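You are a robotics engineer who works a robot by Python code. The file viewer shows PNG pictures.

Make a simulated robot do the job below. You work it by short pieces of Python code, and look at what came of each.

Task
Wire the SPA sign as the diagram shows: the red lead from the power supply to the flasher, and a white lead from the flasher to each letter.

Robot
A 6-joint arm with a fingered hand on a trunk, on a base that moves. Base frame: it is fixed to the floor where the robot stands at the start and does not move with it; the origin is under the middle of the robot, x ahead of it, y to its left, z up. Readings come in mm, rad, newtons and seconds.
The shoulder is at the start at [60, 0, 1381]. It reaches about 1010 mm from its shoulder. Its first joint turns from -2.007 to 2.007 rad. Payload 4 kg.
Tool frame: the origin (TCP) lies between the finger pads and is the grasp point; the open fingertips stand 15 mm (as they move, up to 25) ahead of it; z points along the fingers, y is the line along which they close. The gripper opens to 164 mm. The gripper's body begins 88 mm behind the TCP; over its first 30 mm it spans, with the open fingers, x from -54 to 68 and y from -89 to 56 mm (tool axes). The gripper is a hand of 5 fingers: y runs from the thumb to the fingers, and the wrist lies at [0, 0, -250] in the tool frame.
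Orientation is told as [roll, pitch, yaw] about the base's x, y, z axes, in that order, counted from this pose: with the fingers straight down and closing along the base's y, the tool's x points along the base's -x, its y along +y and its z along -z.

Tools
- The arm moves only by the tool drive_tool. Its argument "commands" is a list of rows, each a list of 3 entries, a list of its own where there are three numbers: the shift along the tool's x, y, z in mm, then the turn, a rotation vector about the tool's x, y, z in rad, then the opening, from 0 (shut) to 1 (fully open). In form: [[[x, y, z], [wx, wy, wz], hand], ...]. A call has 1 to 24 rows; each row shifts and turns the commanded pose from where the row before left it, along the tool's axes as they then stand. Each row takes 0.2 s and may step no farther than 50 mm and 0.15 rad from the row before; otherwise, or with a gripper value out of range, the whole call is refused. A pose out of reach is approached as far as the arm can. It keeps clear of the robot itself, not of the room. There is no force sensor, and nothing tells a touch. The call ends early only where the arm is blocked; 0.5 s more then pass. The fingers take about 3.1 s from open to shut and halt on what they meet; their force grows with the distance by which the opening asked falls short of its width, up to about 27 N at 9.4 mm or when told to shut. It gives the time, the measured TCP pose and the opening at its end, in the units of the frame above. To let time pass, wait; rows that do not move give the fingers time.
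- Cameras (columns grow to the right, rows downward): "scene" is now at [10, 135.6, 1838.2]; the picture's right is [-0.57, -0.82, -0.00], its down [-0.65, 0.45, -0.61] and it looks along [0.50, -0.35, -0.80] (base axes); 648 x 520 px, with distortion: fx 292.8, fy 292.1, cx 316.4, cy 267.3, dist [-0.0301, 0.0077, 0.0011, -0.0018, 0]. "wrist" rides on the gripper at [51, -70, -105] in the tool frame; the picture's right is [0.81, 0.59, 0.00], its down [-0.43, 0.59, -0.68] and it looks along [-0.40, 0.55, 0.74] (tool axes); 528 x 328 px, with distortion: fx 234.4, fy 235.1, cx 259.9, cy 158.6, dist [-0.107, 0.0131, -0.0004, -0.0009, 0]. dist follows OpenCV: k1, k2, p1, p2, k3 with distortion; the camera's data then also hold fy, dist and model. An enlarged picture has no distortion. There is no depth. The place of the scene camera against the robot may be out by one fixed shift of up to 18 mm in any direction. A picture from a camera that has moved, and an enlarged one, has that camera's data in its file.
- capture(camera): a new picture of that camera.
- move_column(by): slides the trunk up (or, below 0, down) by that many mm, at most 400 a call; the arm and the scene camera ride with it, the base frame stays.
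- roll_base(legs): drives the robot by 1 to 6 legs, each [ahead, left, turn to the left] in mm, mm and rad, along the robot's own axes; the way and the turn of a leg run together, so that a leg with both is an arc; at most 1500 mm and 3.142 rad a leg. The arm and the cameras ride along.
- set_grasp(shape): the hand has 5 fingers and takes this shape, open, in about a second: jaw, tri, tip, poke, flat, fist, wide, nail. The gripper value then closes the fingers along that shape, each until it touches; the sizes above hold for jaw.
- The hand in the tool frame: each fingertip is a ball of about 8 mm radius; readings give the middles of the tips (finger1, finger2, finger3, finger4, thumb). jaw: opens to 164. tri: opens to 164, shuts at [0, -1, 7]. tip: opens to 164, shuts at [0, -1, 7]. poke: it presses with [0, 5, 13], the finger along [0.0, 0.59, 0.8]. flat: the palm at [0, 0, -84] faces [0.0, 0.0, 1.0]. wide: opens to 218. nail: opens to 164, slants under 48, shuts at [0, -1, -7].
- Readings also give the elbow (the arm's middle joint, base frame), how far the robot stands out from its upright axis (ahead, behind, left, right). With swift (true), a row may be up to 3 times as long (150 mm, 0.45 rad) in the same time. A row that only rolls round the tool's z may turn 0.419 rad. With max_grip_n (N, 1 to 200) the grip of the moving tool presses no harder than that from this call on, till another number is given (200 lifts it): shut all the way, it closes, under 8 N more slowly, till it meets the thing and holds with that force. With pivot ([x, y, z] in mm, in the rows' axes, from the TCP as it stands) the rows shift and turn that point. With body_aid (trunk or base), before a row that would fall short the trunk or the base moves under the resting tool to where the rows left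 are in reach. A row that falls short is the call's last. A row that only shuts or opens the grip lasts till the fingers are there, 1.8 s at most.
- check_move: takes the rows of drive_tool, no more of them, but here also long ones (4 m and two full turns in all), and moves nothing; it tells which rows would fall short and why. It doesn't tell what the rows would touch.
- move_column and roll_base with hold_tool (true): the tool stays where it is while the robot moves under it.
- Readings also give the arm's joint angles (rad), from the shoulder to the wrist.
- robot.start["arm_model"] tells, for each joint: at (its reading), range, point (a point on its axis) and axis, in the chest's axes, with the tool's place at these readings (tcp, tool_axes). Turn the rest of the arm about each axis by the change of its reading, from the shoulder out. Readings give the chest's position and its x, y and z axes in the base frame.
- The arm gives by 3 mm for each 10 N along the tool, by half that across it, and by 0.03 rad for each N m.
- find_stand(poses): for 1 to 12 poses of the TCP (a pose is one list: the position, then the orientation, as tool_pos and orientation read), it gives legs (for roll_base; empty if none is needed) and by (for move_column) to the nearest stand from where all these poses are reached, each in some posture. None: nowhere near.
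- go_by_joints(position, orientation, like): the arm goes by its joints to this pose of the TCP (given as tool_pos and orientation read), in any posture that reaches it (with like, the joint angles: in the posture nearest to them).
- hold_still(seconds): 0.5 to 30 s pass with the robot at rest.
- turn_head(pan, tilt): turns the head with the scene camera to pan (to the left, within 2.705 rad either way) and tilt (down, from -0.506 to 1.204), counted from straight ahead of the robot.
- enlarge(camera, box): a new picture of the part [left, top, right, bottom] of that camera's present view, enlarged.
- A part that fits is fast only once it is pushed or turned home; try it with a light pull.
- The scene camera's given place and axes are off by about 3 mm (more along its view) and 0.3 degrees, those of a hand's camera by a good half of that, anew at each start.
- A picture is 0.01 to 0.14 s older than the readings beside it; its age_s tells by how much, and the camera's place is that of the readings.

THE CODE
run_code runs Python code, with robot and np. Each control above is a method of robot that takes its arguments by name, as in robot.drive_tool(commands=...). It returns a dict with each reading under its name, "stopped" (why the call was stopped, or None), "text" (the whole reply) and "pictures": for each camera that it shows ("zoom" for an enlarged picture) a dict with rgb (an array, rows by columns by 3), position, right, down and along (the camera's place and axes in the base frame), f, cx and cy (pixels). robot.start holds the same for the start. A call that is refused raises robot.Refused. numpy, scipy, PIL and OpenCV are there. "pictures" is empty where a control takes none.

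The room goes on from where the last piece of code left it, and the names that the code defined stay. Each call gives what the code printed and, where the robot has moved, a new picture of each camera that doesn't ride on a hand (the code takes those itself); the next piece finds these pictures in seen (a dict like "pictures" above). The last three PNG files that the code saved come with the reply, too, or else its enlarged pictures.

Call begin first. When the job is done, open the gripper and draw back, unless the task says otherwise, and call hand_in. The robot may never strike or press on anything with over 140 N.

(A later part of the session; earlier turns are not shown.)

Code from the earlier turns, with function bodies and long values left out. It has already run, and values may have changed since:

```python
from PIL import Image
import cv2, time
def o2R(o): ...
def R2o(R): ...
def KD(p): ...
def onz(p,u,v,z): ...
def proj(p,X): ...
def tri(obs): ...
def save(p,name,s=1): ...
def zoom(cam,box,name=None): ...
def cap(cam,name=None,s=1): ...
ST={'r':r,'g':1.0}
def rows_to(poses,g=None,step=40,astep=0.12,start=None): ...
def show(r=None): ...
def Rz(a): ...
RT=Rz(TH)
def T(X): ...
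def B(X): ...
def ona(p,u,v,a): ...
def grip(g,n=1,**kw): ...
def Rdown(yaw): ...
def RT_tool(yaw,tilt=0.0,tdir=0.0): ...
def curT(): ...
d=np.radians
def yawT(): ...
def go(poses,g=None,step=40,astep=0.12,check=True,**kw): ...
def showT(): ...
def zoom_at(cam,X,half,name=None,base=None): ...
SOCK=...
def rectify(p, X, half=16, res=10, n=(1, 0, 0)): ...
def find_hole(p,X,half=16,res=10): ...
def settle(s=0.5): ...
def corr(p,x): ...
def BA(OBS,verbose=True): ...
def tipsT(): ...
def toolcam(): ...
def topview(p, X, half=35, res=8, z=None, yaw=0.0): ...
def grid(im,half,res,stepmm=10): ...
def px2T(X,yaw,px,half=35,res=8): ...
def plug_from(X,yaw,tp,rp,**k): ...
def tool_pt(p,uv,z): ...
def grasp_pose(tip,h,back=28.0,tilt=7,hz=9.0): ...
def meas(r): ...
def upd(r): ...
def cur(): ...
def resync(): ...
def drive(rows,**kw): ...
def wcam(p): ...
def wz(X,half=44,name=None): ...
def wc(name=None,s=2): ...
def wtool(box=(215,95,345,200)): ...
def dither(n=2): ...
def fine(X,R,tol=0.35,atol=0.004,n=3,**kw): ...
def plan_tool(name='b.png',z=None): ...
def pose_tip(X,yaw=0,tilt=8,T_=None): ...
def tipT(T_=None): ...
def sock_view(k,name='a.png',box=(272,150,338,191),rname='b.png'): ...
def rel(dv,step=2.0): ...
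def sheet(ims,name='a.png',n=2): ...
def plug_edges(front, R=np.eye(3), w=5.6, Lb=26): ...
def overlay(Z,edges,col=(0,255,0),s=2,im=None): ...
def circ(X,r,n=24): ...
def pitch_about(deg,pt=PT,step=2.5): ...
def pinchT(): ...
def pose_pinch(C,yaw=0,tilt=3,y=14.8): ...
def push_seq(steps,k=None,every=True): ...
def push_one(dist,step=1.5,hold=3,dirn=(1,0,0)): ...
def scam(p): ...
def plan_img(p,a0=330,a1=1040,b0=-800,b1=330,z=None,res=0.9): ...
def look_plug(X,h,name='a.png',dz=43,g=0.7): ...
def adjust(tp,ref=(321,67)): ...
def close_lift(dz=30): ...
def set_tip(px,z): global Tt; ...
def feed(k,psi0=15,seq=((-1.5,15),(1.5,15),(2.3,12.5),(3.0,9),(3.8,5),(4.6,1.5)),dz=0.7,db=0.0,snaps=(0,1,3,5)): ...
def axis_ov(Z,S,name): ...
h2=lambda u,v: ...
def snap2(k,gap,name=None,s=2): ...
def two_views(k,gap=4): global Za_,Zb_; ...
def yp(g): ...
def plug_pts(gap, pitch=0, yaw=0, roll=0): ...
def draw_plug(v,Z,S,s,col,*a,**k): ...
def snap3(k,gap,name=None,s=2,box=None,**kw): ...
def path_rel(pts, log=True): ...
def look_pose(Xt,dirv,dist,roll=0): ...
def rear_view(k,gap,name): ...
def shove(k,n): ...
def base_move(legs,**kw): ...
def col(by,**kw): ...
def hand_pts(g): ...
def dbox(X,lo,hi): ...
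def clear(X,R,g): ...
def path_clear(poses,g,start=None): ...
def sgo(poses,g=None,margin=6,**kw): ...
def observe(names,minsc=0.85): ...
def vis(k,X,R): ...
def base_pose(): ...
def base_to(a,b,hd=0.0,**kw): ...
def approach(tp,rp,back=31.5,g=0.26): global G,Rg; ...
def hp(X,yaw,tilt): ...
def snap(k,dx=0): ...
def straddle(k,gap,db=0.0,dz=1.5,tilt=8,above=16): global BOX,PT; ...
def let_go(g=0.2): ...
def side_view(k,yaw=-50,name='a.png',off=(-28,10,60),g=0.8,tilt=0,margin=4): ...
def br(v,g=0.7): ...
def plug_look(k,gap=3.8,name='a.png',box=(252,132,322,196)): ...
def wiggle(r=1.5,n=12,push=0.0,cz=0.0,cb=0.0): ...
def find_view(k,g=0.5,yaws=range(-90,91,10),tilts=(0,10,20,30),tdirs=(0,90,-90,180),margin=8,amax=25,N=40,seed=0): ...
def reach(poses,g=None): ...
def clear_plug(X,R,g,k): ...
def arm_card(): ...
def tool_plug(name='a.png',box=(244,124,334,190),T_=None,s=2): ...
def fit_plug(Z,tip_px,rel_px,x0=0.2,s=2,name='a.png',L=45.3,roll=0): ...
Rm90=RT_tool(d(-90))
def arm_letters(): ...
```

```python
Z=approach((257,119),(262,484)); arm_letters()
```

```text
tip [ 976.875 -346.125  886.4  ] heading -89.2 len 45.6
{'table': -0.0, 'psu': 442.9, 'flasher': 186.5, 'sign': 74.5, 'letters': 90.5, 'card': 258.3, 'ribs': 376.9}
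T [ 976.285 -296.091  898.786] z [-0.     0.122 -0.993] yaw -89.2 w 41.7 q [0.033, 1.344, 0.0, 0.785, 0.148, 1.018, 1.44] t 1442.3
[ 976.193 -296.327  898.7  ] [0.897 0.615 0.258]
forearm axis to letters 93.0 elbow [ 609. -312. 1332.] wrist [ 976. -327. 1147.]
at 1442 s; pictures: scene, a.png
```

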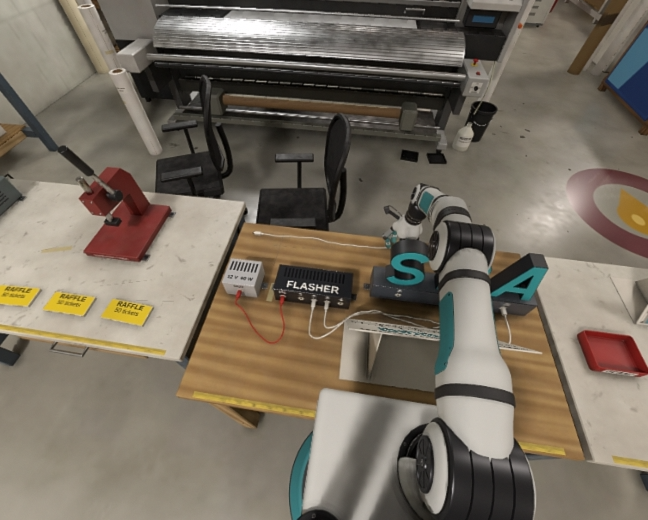

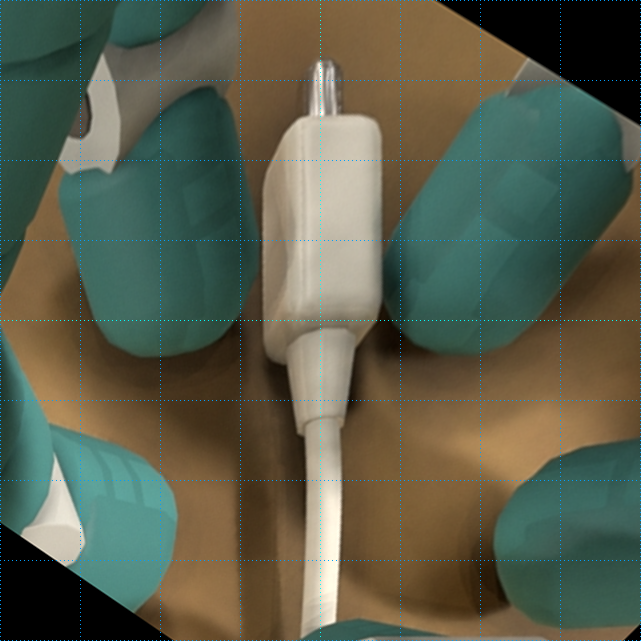

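```python
adjust((323,58),ref=(321,73))
ZL=close_lift()
```

```text
[[18.0, -5.9, 5.7], [13.0, 18.2, 8.0], [-12.3, 18.2, 6.5], [-17.2, -5.6, 5.8], [0.3, -20.3, 6.3]]
T [ 976.038 -297.747  929.416] z [ 0.003  0.123 -0.992] yaw -89.2 w 23.5 q [0.035, 1.278, 0.0, 0.831, 0.147, 1.037, 1.442] t 1447.6
[[18.0, -5.9, 5.7], [12.0, 14.5, 7.4], [-12.2, 15.4, 7.1], [-17.2, -5.6, 5.8], [0.3, -20.3, 6.3]]
at 1448 s; pictures: scene, a.png, b.png, c.png
```

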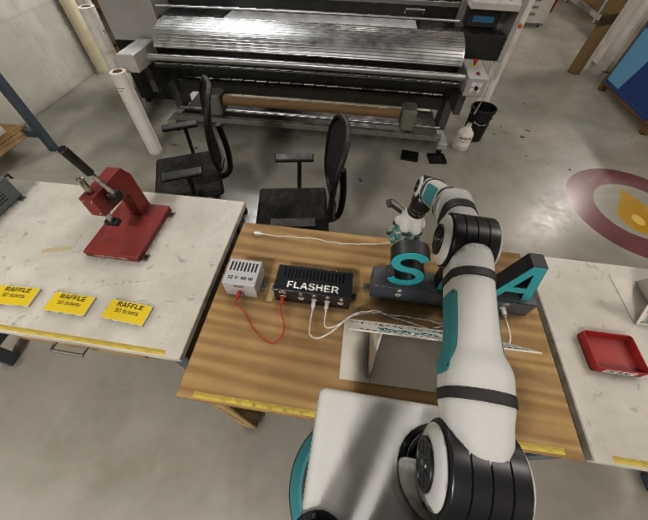

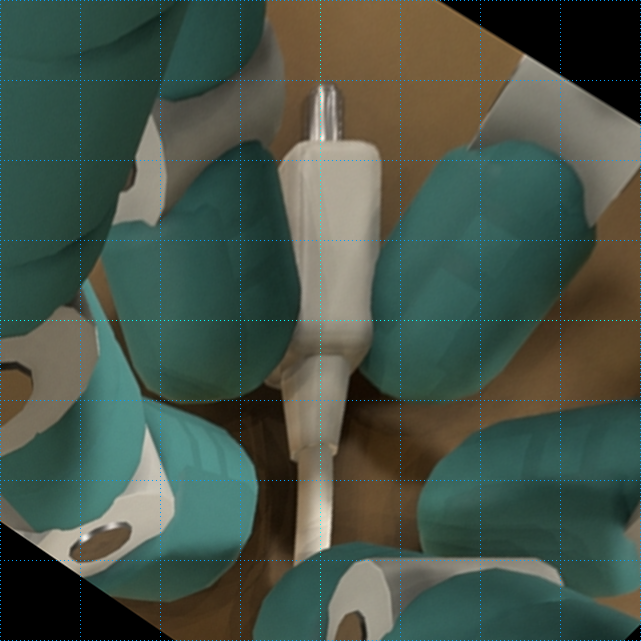

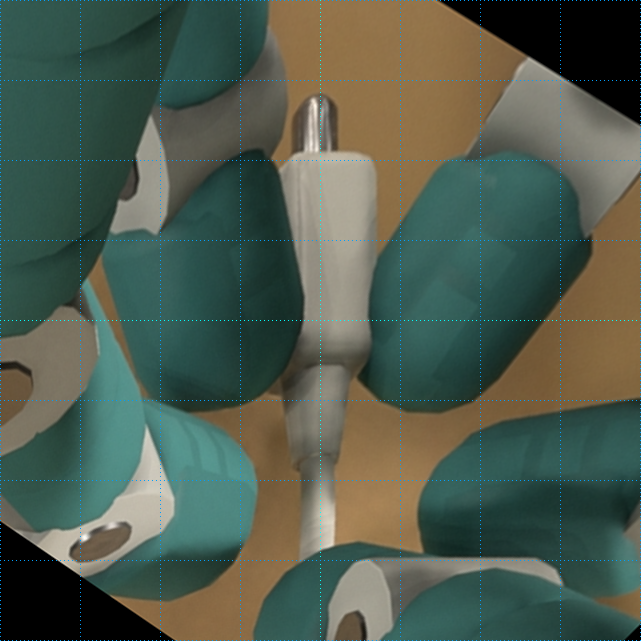

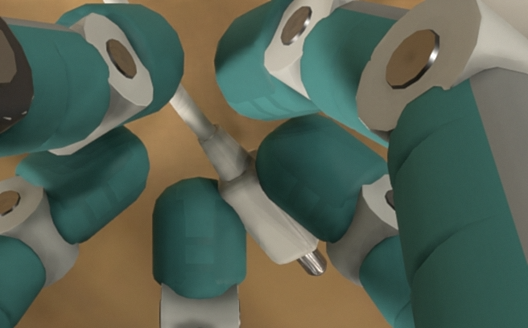

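```python
set_tip((317,94),ZL); PT=np.array([0,15.7,7.])
P1=[hp([972,-280,1020],-85,12),hp([965,-230,1150],-65,30),hp([950,-160,1290],-40,50),hp([925,-70,1410],-25,58)]
P2=[hp([895,0,1480],-15,60),hp([880,20,1600],-10,60)]
print(reach(P1+P2))
sgo(P1,step=20,astep=0.07); settle(); showT(); print(ST['r']['fingertips'][1:3])
```

```text
Tt [ 0.376 47.74   6.799]
every row is in reach
fingertips at the last pose, as now bent (base frame): [[837.0, -290.0, 1591.0], [844.0, -301.0, 1609.0], [831.0, -322.0, 1609.0], [818.0, -321.0, 1591.0], [822.0, -302.0, 1579.0]]
T [ 924.552  -71.038 1408.44 ] z [ 0.768 -0.361 -0.529] yaw -24.9 w 24.0 q [-0.595, 0.386, 0.0, 1.422, -1.058, 0.988, 1.494] t 1455.0
[[10.6, 16.0, 6.4], [-12.1, 16.0, 7.7]]
at 1455 s; pictures: scene
```

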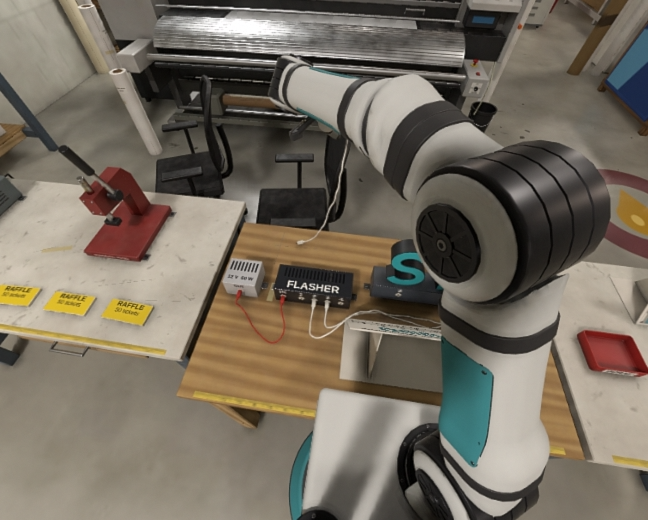

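```python
go([hp([915,-20,1470],-15,60),hp([900,0,1520],-10,60),hp([880,10,1610],-5,60)],step=12,astep=0.07); settle(5); showT()
p,R=curT(); ims=[]
for i in range(3):
    q=scam(cap('scene')); v=q['rgb'].copy()
    for z in (880,950,1000,1050,1100):
        u=proj(q,B([p[0]+10,p[1],z]))[0]; cv2.circle(v,(int(round(u[0])),int(round(u[1]))),1,(255,0,0),-1)
    ims.append(v[20:330,220:400]); settle(0.5)
Image.fromarray(np.hstack(ims)).resize((1080,620),Image.LANCZOS).save('a.png')
```

```text
T [ 879.385   12.637 1610.524] z [ 0.863 -0.079 -0.499] yaw -4.7 w 24.5 q [-0.688, 0.281, 0.0, 1.087, -0.778, 1.038, 0.915] t 1466.2
at 1468 s; pictures: scene, a.png
```

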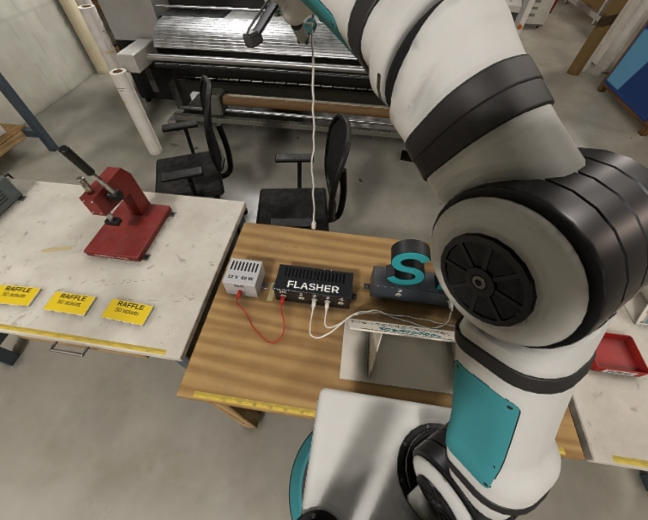

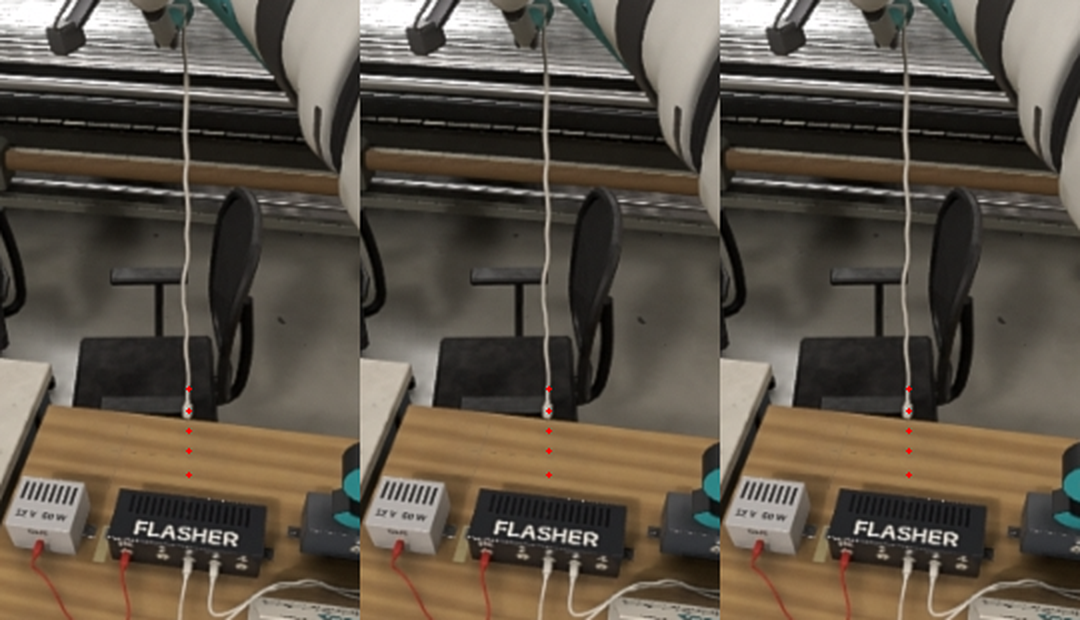

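```python
base_to(-70,-300); base_to(-70,-58); settle(2); showT()
go([hp([585,268,1600],15,60)],step=12); settle(2)
c=T(ST['r']['chest position']); print(c)
POUR=[hp([580,268,1468],18,60),hp([532,262,1418],18,57),hp([490,222,1365],15,53),hp([475,140,1280],10,46),hp([490,58,1195],5,38),hp([540,25,1125],0,26),hp([612,22,1030],0,12)]
print(reach([hp([585,268,1490],18,60)]+POUR))
```

```text
stopped None chest [ -71.322 -300.671 1287.9  ] hd [-180.5, -249.6, -0.38]
stopped None chest [ -69.102  -64.789 1288.2  ] hd [-89.5, -37.7, -0.383]
T [ 613.828  243.87  1608.951] z [ 0.862 -0.081 -0.501] yaw -5.0 w 23.9 q [-0.689, 0.281, 0.0, 1.089, -0.778, 1.037, 0.916] t 1475.1
[ -69.753  -65.046 1289.2  ]
every row is in reach
fingertips at the last pose, as now bent (base frame): [[581.0, -186.0, 1022.0], [599.0, -199.0, 1026.0], [591.0, -221.0, 1025.0], [568.0, -219.0, 1022.0], [562.0, -197.0, 1019.0]]
at 1480 s; pictures: scene
```

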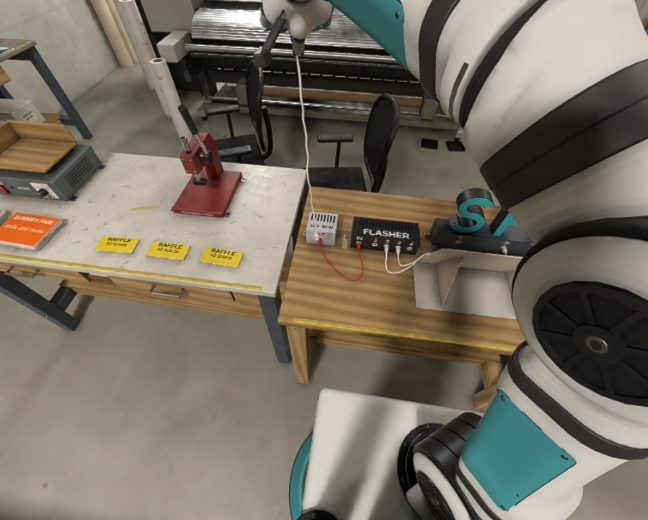

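```python
settle(3); go([hp([585,268,1490],18,60)],step=10); settle(4)
save(zoom('scene',(275,215,395,311)),'b.png',1)
go(POUR[:3],step=11); settle(1)
save(zoom('scene',(275,205,425,325)),'c.png',1)
go(POUR[3:5],step=11); settle(1)
save(zoom('scene',(275,205,445,341)),'a.png',2); print(ST['r']['fingertips'][1:3])
```

```text
[[12.0, 16.1, 5.9], [-11.1, 16.3, 6.7]]
at 1504 s; pictures: scene, b.png, c.png, a.png
```

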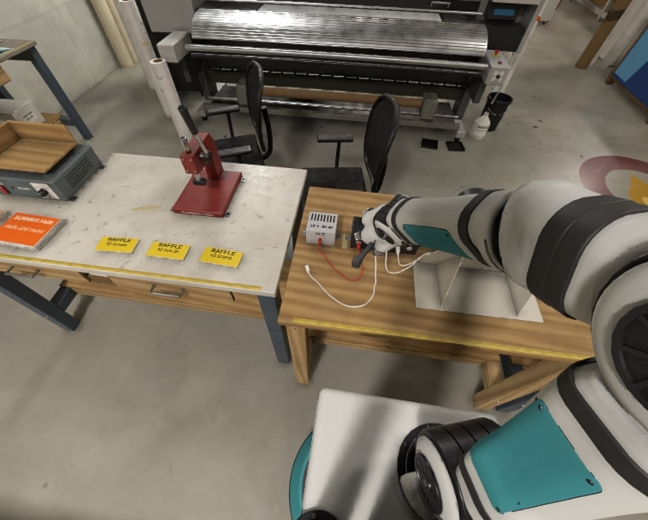

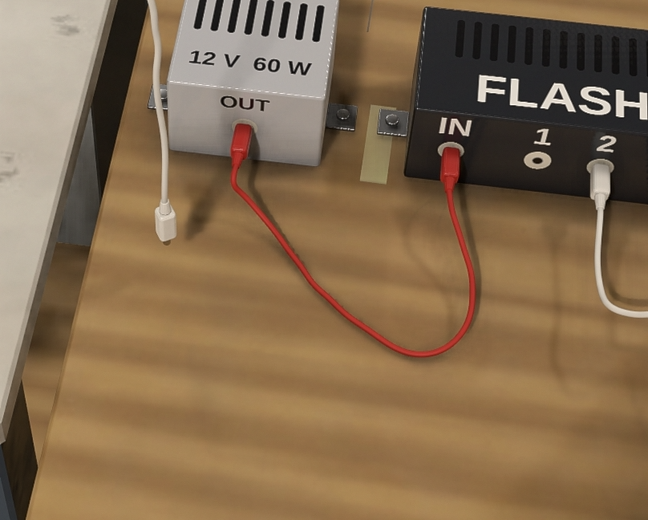

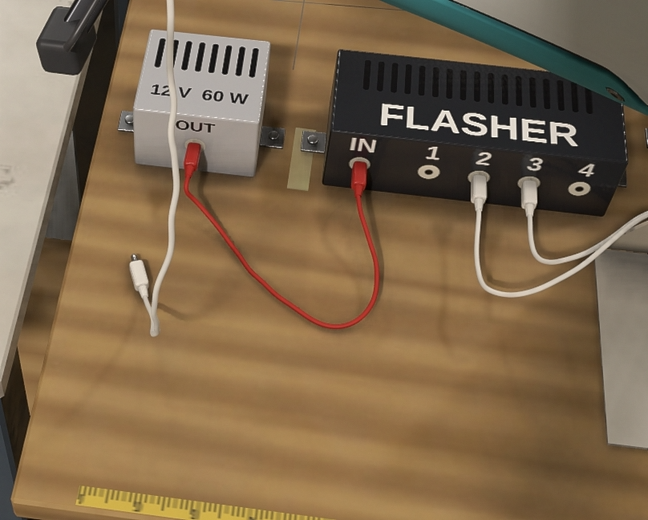

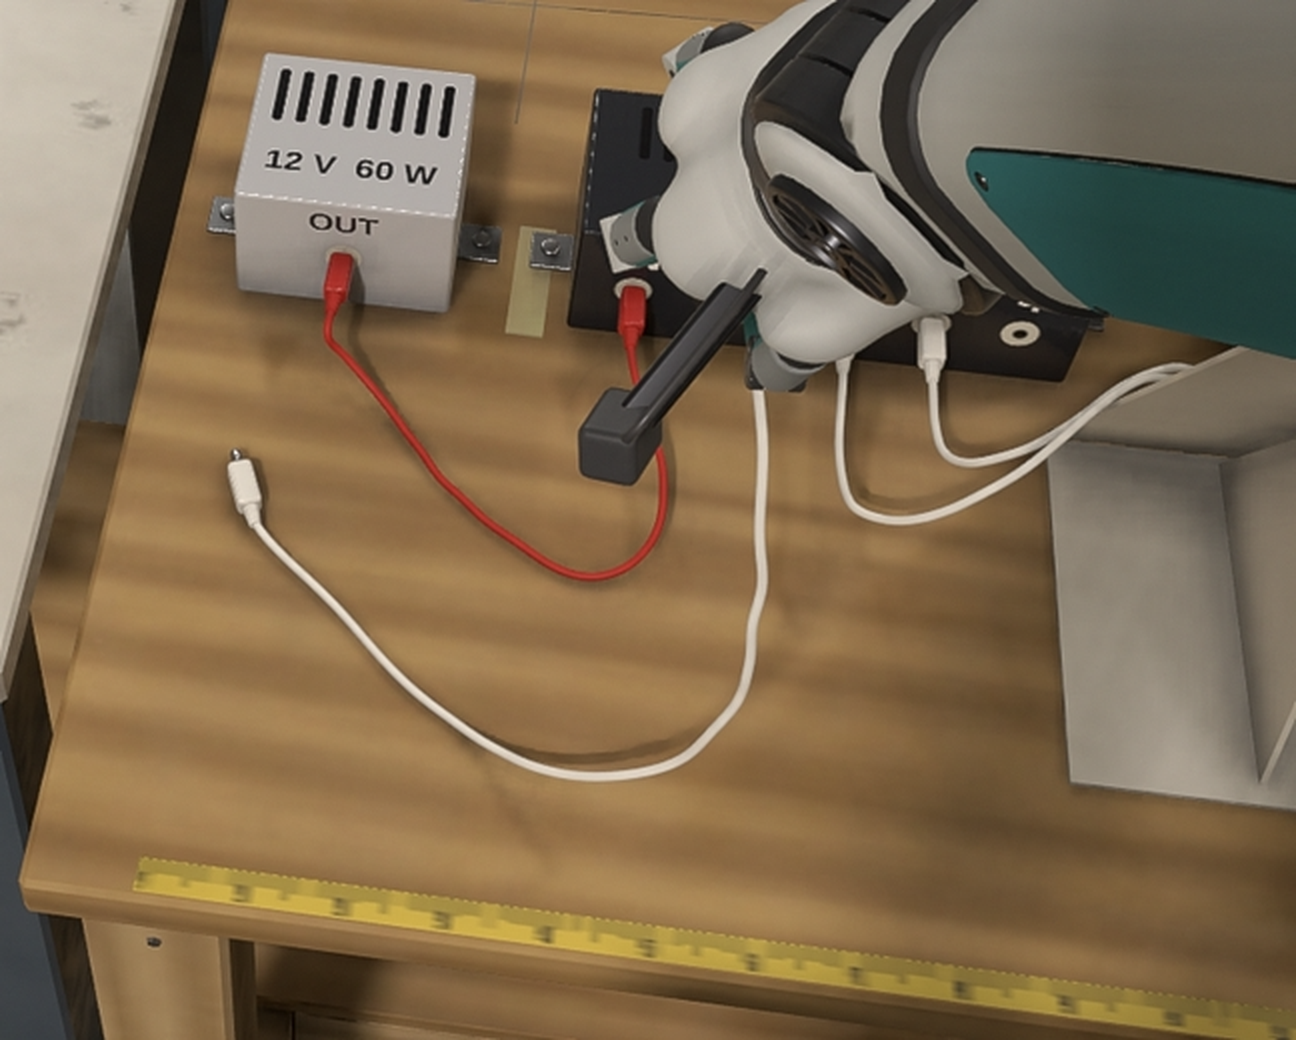

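```python
go(POUR[5:],step=12); settle()
base_to(0,-60,hold_tool=True)
S=SOCK['1']
X,R=pose_tip(S+[-9,0,0],yaw=0.5,tilt=8); print(clear(X,R,0.14),clear_plug(X,R,0.14,'2'),clear_plug(X,R,0.21,'IN'))
go([(X+[-2,0,40],R)],step=12); settle(); dither(2); fine(X+[-2,0,40],R)
go([(X,R)],step=8); settle(); fine(X,R); showT()
Z,Y=sock_view('1',box=(268,152,348,202))
Z=tool_plug('c.png')
```

```text
stopped None chest [  -1.604  -60.327 1287.4  ] hd [-23.6, -56.5, -0.387]
{'table': 16.3, 'psu': 116.6, 'flasher': 13.9, 'sign': 203.8, 'letters': 218.4, 'card': 84.2, 'ribs': 173.2} (8.1, -1.6) (21.8, 9.4)
T [630.376  21.032 915.219] z [ 0.139  0.001 -0.99 ] yaw 0.5 w 23.8 q [-0.159, 0.871, 0.0, 1.707, -0.047, 0.424, 0.183] t 1521.2
hole [687.6  21.7 915.5] 0.59 tip [678.592  21.83  915.101] inn [-0.014 -0.131  0.478]
[ 0.4 47.7  6.8] [625. 585.]
[ 0.  15.7  7. ] [378. 322.]
[-0.2  2.2  7.1] [256. 193.]
[ 0.3 38.7  6.9] [561. 517.]
at 1521 s; pictures: scene, a.png, b.png, c.png
```

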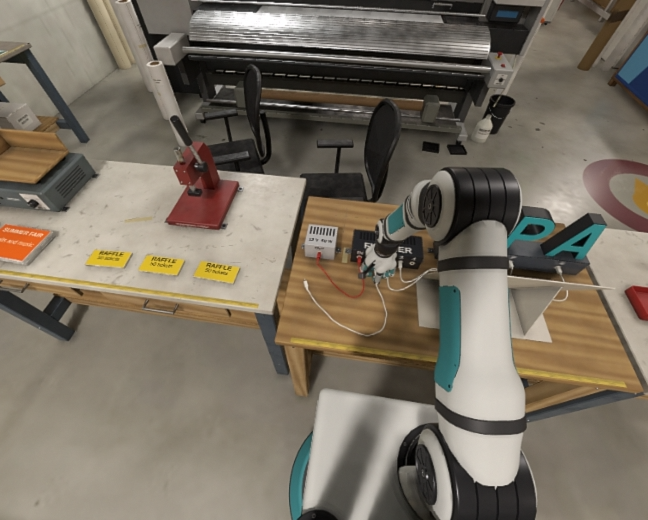

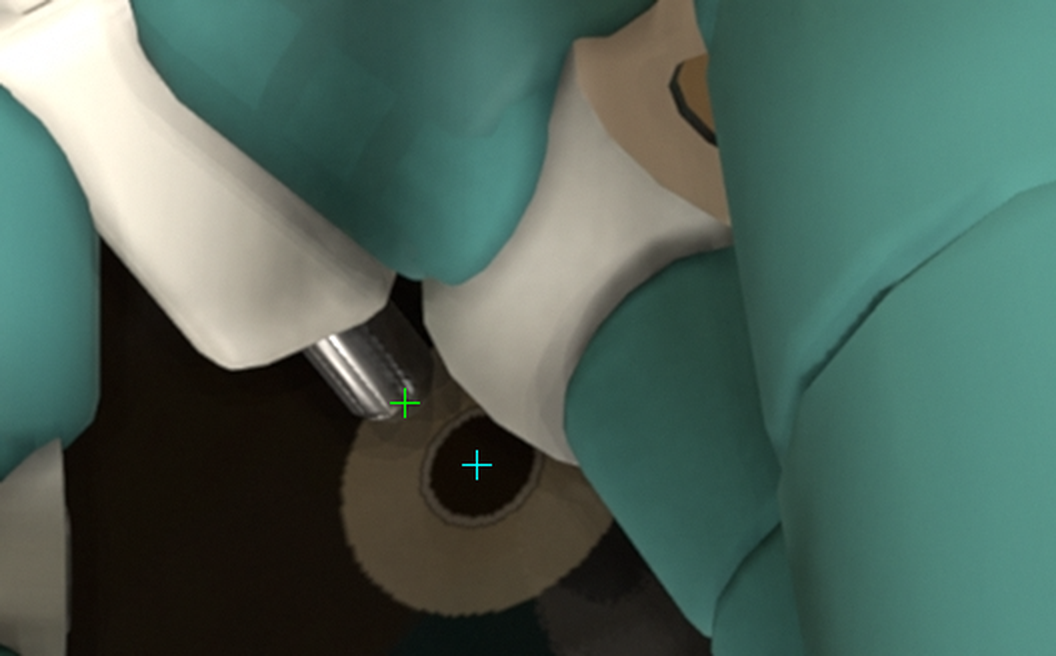

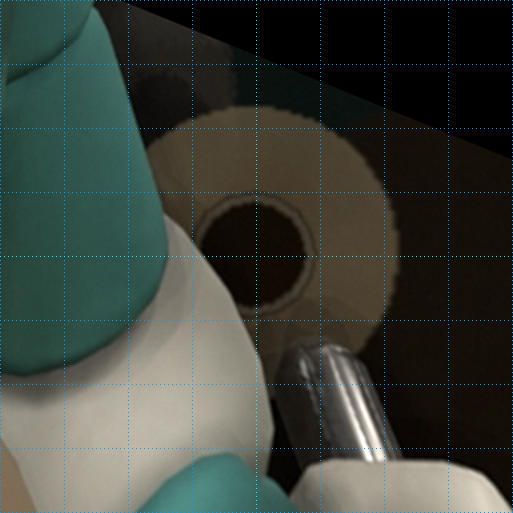

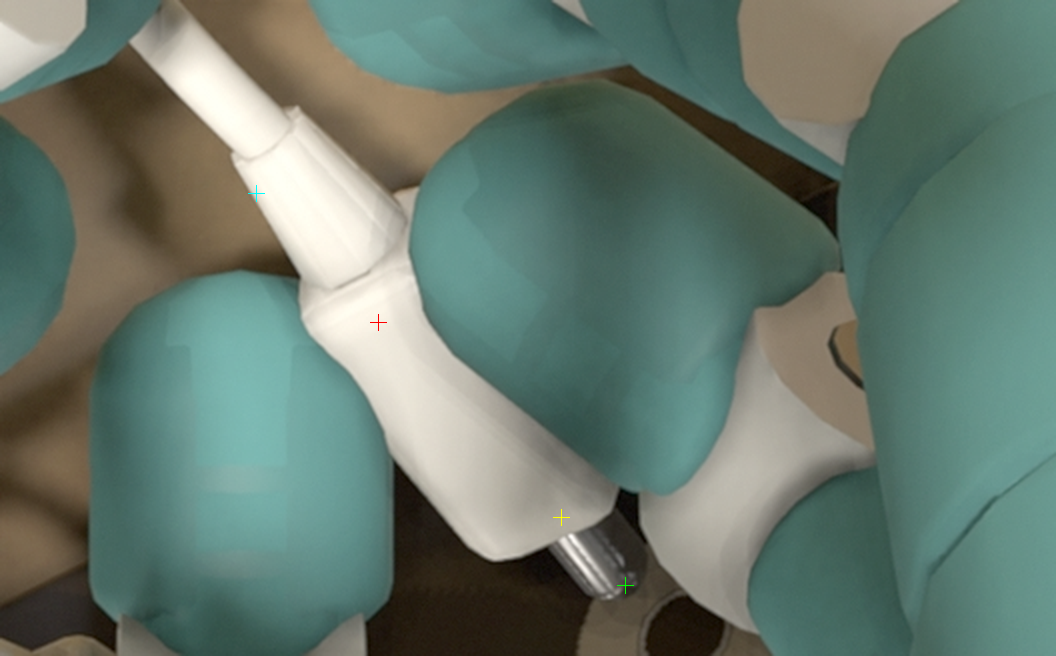

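```python
Tt=np.array([0.3,47.9,6.7]); SOCK['1']=np.array([687.6,22.0,914.9]); S=SOCK['1']
BOX=(250,130,344,188)
ims=feed('1',dz=0.9); sheet(ims)
plug_look('1',gap=5,name='b.png')
```

```text
pinch-sock [-33.01   -0.74   -3.406] inn [ 0.615 -0.34   0.918] [[11.2, 15.1, 6.0], [-11.8, 16.2, 7.7]]
pinch-sock [-30.624  -0.563  -4.334] inn [-0.554  0.008 -1.129] [[10.8, 15.9, 6.6], [-10.6, 15.9, 6.1]]
pinch-sock [-29.659  -0.379  -0.443] inn [-1.325  0.453  0.188] [[10.8, 15.7, 5.9], [-12.5, 15.9, 6.8]]
pinch-sock [-27.031  -0.577   3.463] inn [ 1.198 -0.022 -0.571] [[10.8, 15.8, 7.7], [-11.4, 14.6, 6.6]]
relief end [271.463  84.962] pinch [-27.031  -0.577   3.463] meas-est [ 1.005 -0.018 -0.479] [[10.8, 15.8, 7.7], [-11.4, 14.6, 6.6]]
at 1530 s; pictures: scene, a.png, b.png
```

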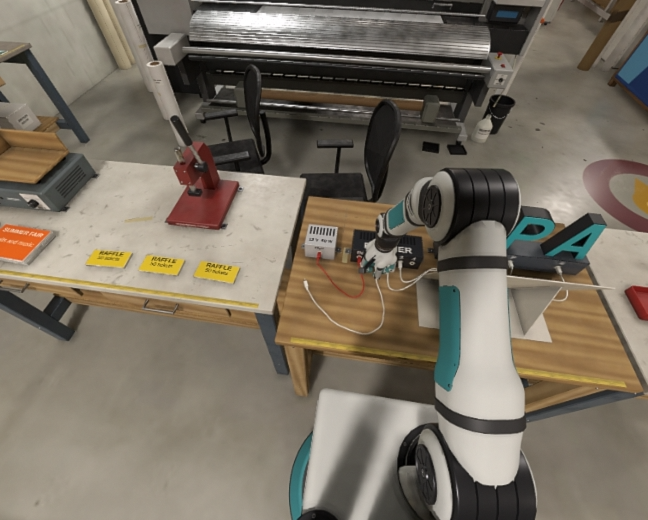

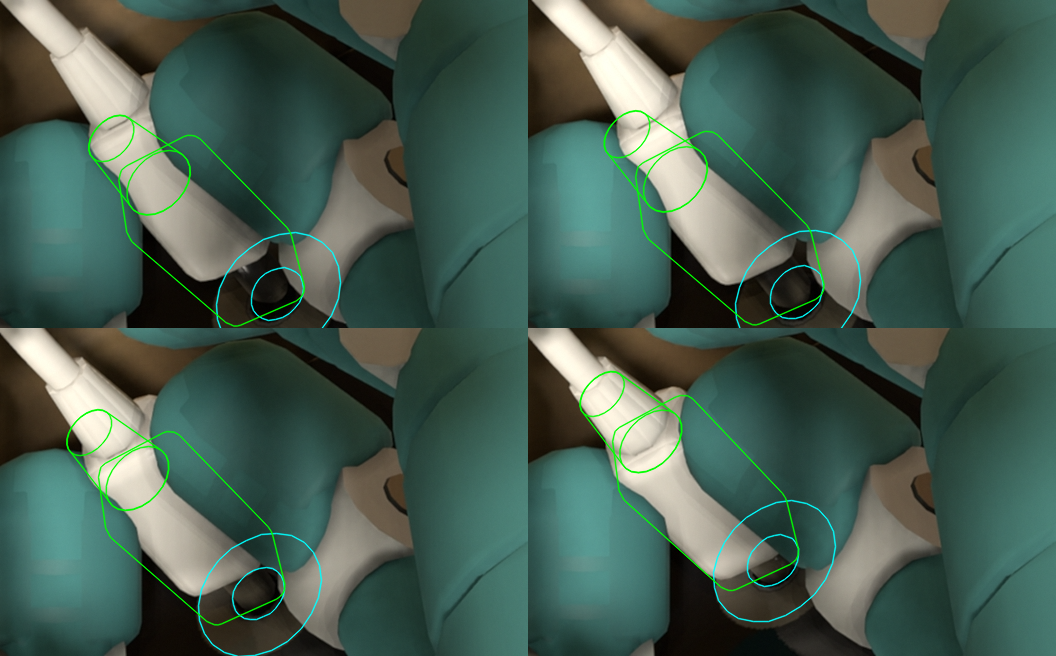

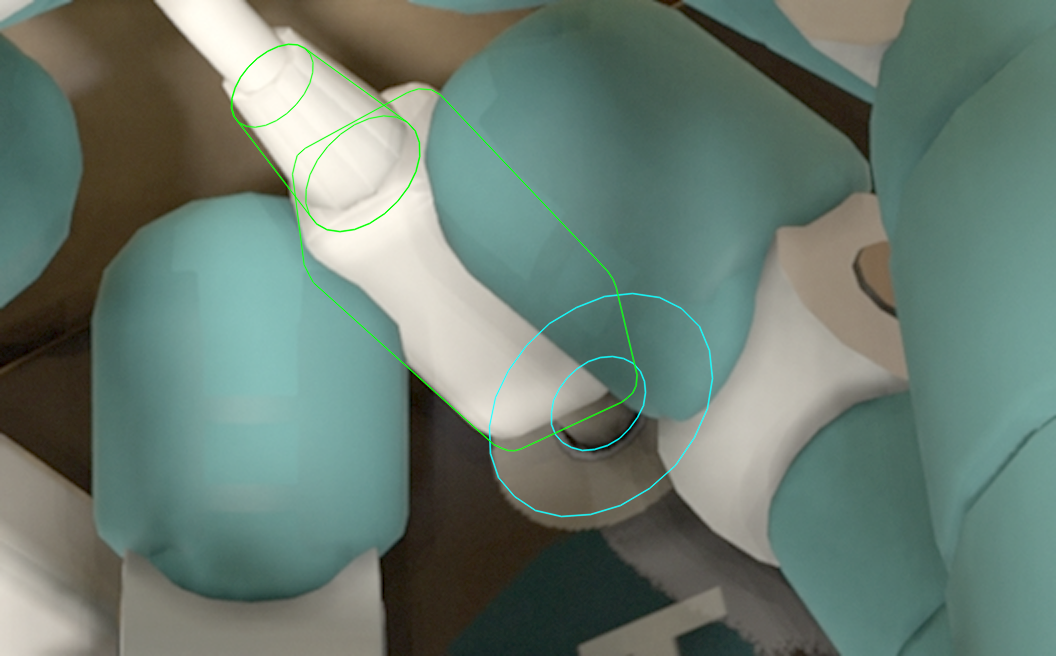

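```python
rel([1.5,0,0.3]); pitch_about(7,pt=PT); rel([2,0,0.3])
wiggle(1.0,push=2.5,cz=0.6,cb=0); plug_look('1',gap=3.8); p,R=curT(); print(clear(p,RT@R,0.14))
```

```text
cmd [2.5 0.  0.6] lag [ 2.984 -0.132 -0.233] [[11.1, 15.8, 6.8], [-11.3, 16.3, 6.9]] None
relief end [250.519  65.664] pinch [-24.81   -0.291   5.92 ] meas-est [-0.011  0.     0.001] [[11.1, 15.8, 6.8], [-11.3, 16.3, 6.9]]
{'table': 23.0, 'psu': 115.2, 'flasher': 5.0, 'sign': 201.0, 'letters': 216.4, 'card': 85.2, 'ribs': 175.1}
at 1538 s; pictures: scene, a.png
```

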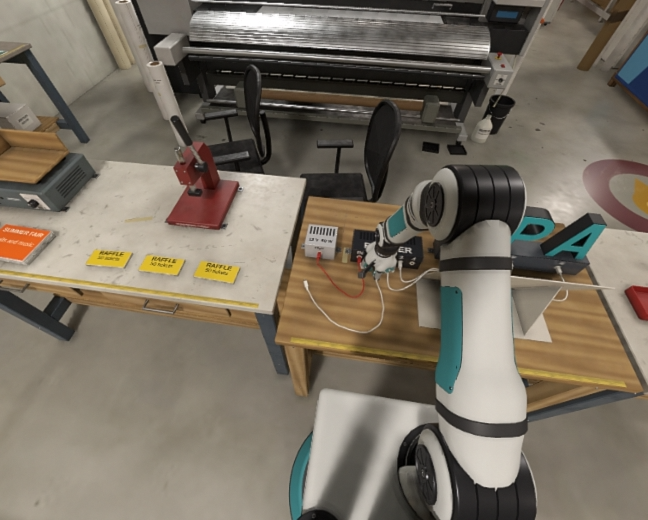

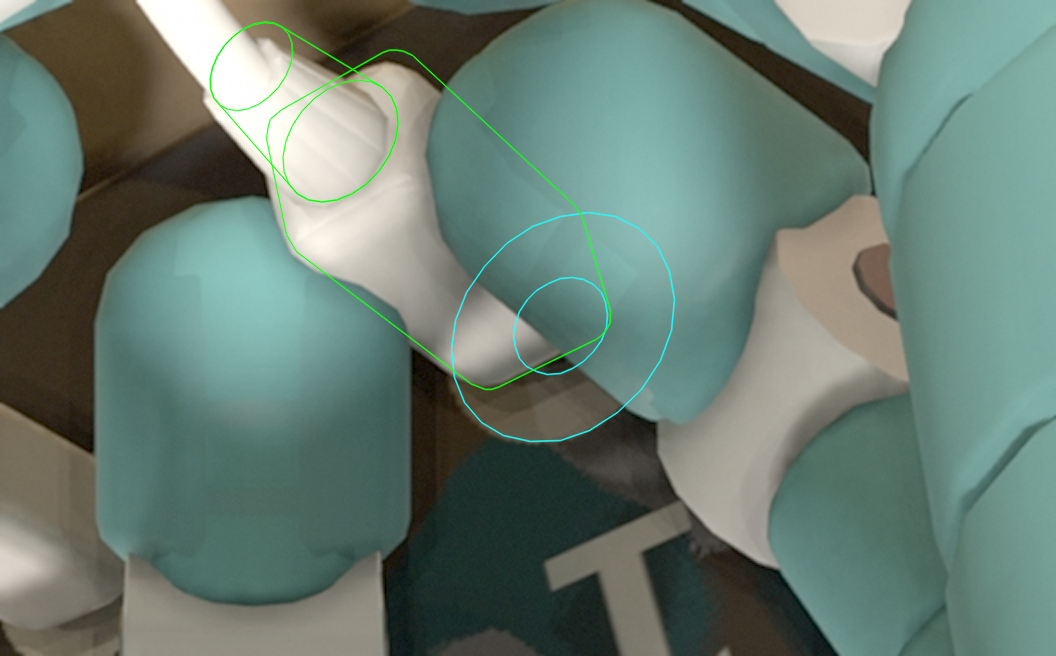

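```python
wiggle(0.6,push=1.0,cz=-0.5,cb=0.2)
path_rel([[-1,0,0],[-1.5,0,0]]); grip(0.2,3); settle(); resync()
ims=straddle('1',3.8,tilt=4,above=0,dz=0.0)
sheet([br(i) for i in ims]); plug_look('1',name='c.png')
```

```text
cmd [ 1.   0.2 -0.5] lag [-1.717  0.84   0.299] [[11.1, 15.8, 6.8], [-10.6, 15.9, 7.2]] None
cmd [-1.5  0.   0. ] lag [ 0.849 -0.785 -0.899] [[10.6, 17.1, 7.1], [-11.7, 17.7, 6.5]] None
pinch-sock [-38.171  -0.076   0.136] inn [ 0.166 -0.123  0.326] [[14.8, 19.4, 7.5], [-15.2, 19.5, 7.0]]
pinch-sock [-38.205  -0.113   0.251] inn [-0.174 -0.087  0.401] [[9.6, 10.2, 4.4], [-8.4, 10.0, 6.1]]
pinch-sock [-37.232  -0.759   0.333] inn [ 0.695 -1.023  0.756] [[9.4, 12.9, 6.8], [-8.8, 12.1, 5.7]]
relief end [352.397 185.609] pinch [-37.232  -0.759   0.333] meas-est [ 0.601 -0.884  0.654] [[9.4, 12.9, 6.8], [-8.8, 12.1, 5.7]]
at 1557 s; pictures: scene, a.png, c.png
```

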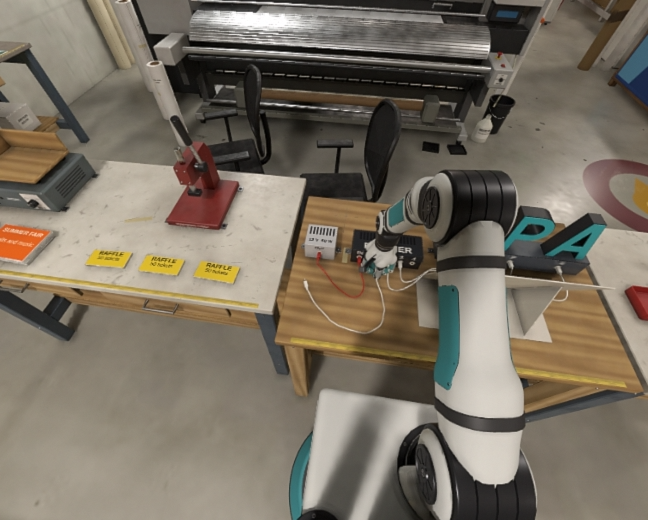

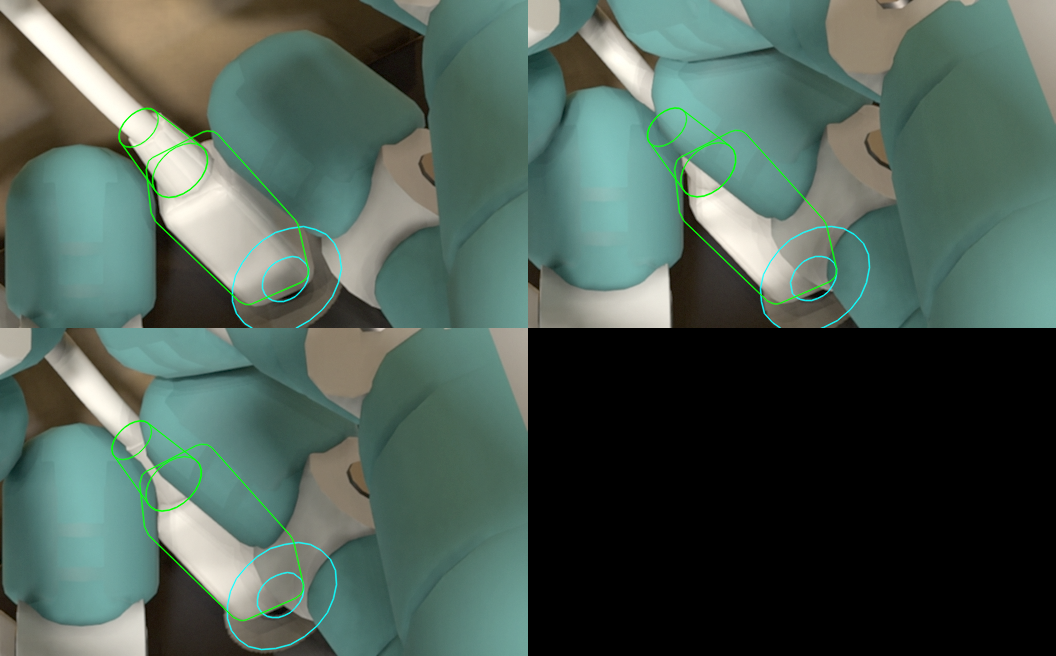

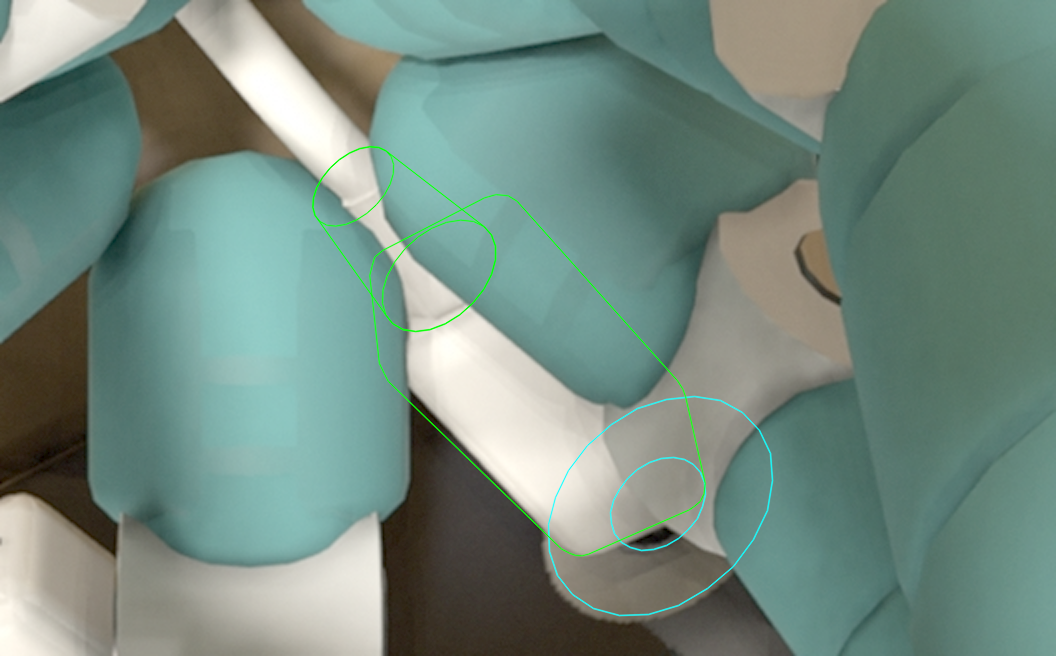

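```python
path_rel([[0.3,-0.4,0.9],[0.6,-0.8,1.8],[1,-1.2,2.7],[1,-1.2,2.7]]); settle(); plug_look('1',name='b.png')
path_rel([[i,0,0.12*i] for i in range(1,7)]+[[6,0,0.72]]*2); resync(); plug_look('1',gap=0,name='c.png')
```

```text
cmd [ 1.  -1.2  2.7] lag [-0.366 -1.371  0.746] [[9.6, 11.5, 5.9], [-8.0, 12.0, 6.9]] None
relief end [354.593 139.532] pinch [-36.214  -1.829   2.955] meas-est [ 0.142  0.947 -0.569] [[9.6, 11.5, 5.9], [-8.0, 12.0, 6.9]]
cmd [6.   0.   0.72] lag [2.983 0.066 0.989] [[8.7, 11.2, 5.5], [-9.0, 11.2, 5.7]] None
relief end [362.995 150.373] pinch [-33.223  -1.889   2.614] meas-est [-0.01  -0.    -0.003] [[8.7, 11.2, 5.5], [-9.0, 11.2, 5.7]]
at 1561 s; pictures: scene, b.png, c.png
```

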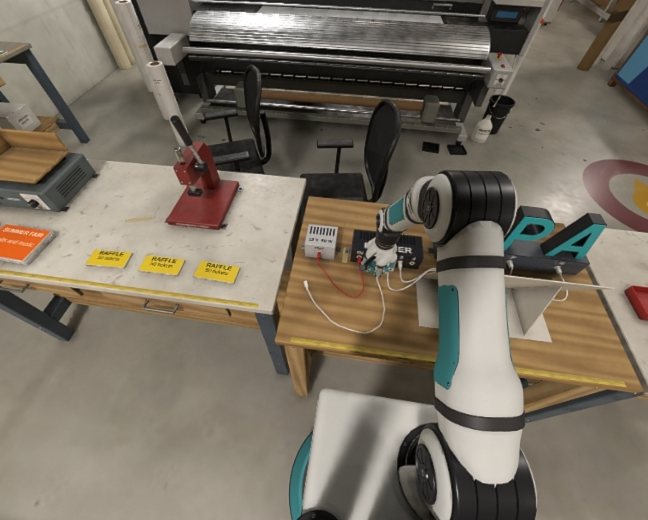

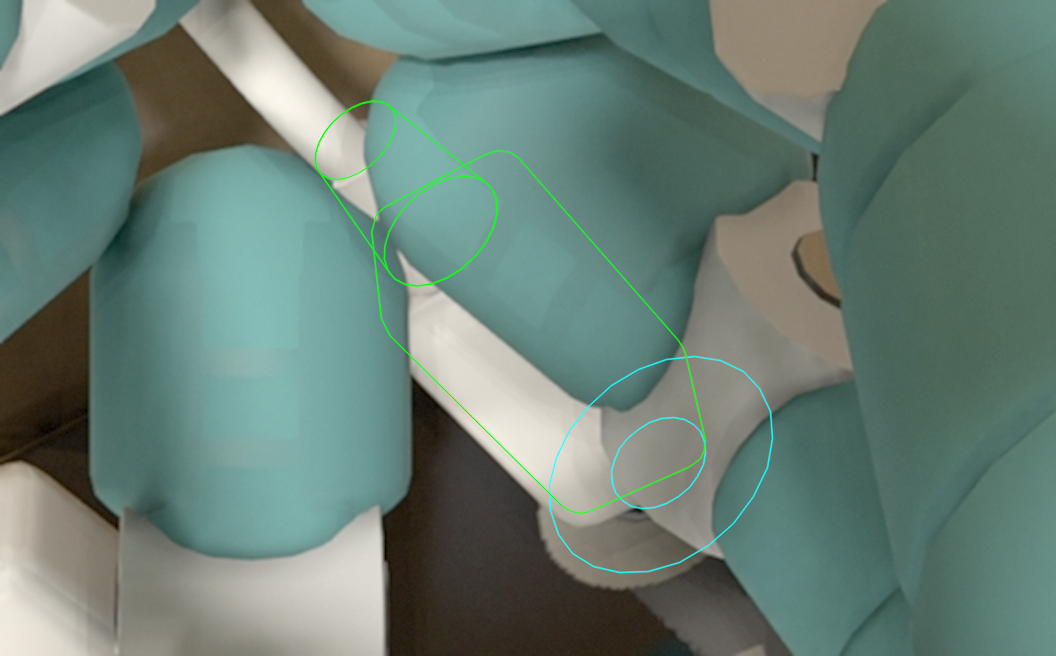

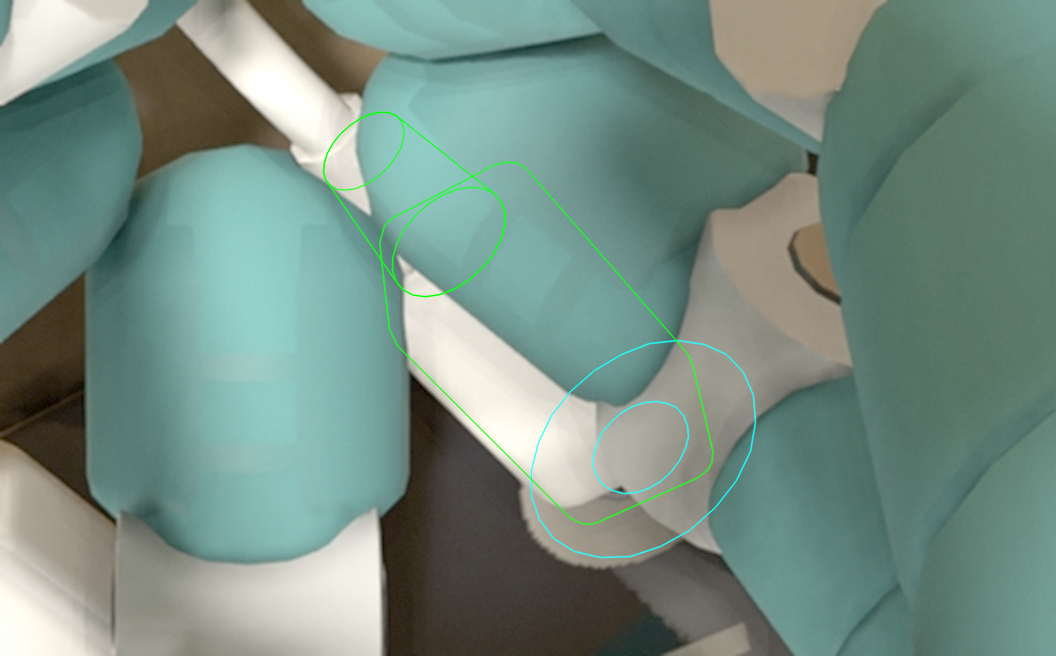

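```python
wiggle(1.5,push=1.0,cz=0.5,cb=0.0); plug_look('1',gap=0)
```

```text
cmd [1.  0.  0.5] lag [ 0.226 -1.278 -0.897] [[8.6, 12.6, 6.3], [-8.5, 13.1, 5.8]] None
relief end [337.382 137.382] pinch [-32.448  -0.596   4.007] meas-est [-0.001  0.005  0.003] [[8.6, 12.6, 6.3], [-8.5, 13.1, 5.8]]
at 1565 s; pictures: scene, a.png
```

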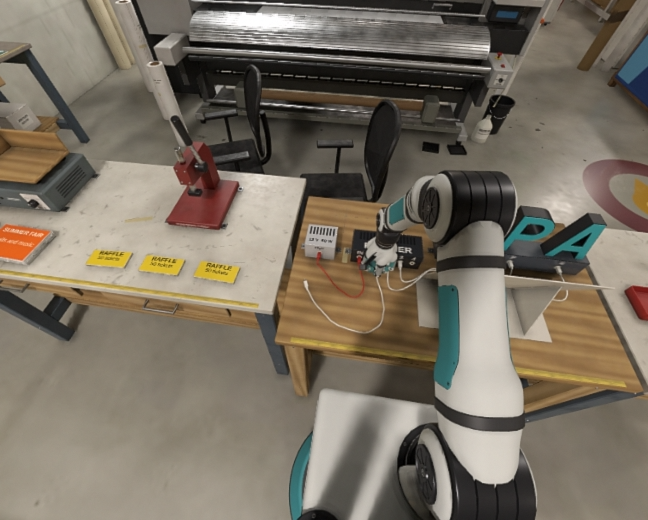

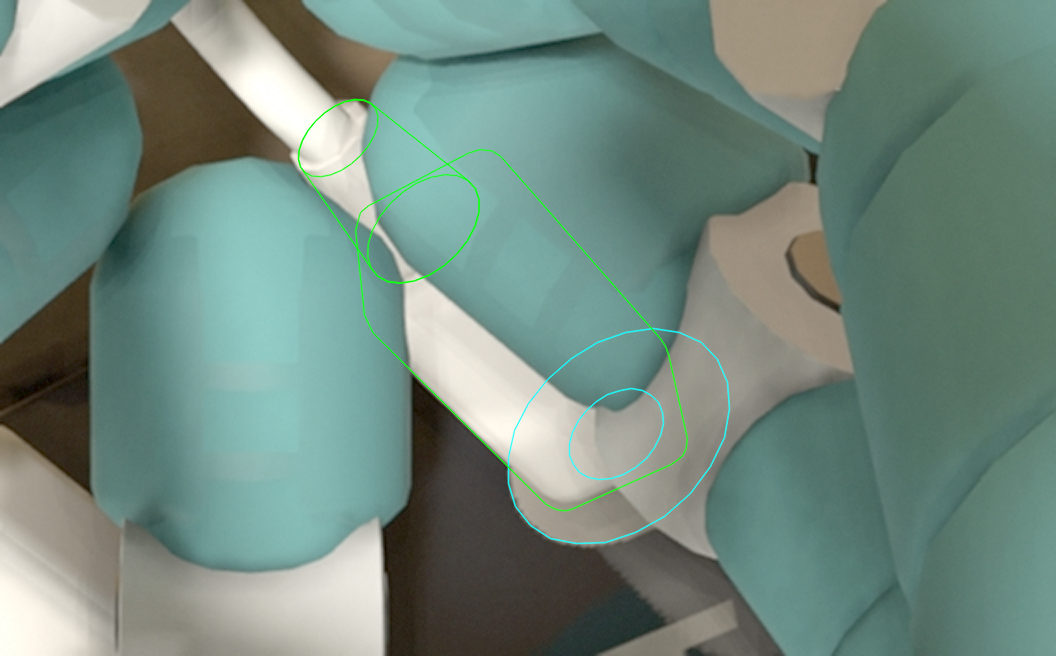

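```python
wiggle(0.7,push=1.2,cz=0,cb=0.2); plug_look('1',gap=0,name='b.png')
path_rel([[-1,0,0],[-2.5,0,0],[-4,0,0],[-5.5,0,0]]); grip(0.2,3); settle(); resync(); rel([-1,0,8],step=4); rel([0,0,45],step=8)
Z=side_view('1',off=(-15,20,75),g=0.5); showT()
```

```text
cmd [1.2 0.2 0. ] lag [-0.26   1.983  0.997] [[8.9, 11.4, 6.5], [-9.5, 12.2, 7.1]] None
relief end [349.436 121.529] pinch [-30.996  -2.359   3.001] meas-est [ 0.001 -0.007 -0.004] [[8.9, 11.4, 6.5], [-9.5, 12.2, 7.1]]
cmd [-5.5  0.   0. ] lag [-3.707 -2.079 -1.396] [[8.7, 15.7, 8.5], [-9.6, 14.0, 6.9]] None
T [673.589  41.978 990.431] z [ 0.001 -0.002 -1.   ] yaw -50.4 w 81.7 q [-0.175, 0.88, 0.0, 1.422, -0.002, 0.836, 1.047] t 1578.9
at 1579 s; pictures: scene, b.png, a.png
```

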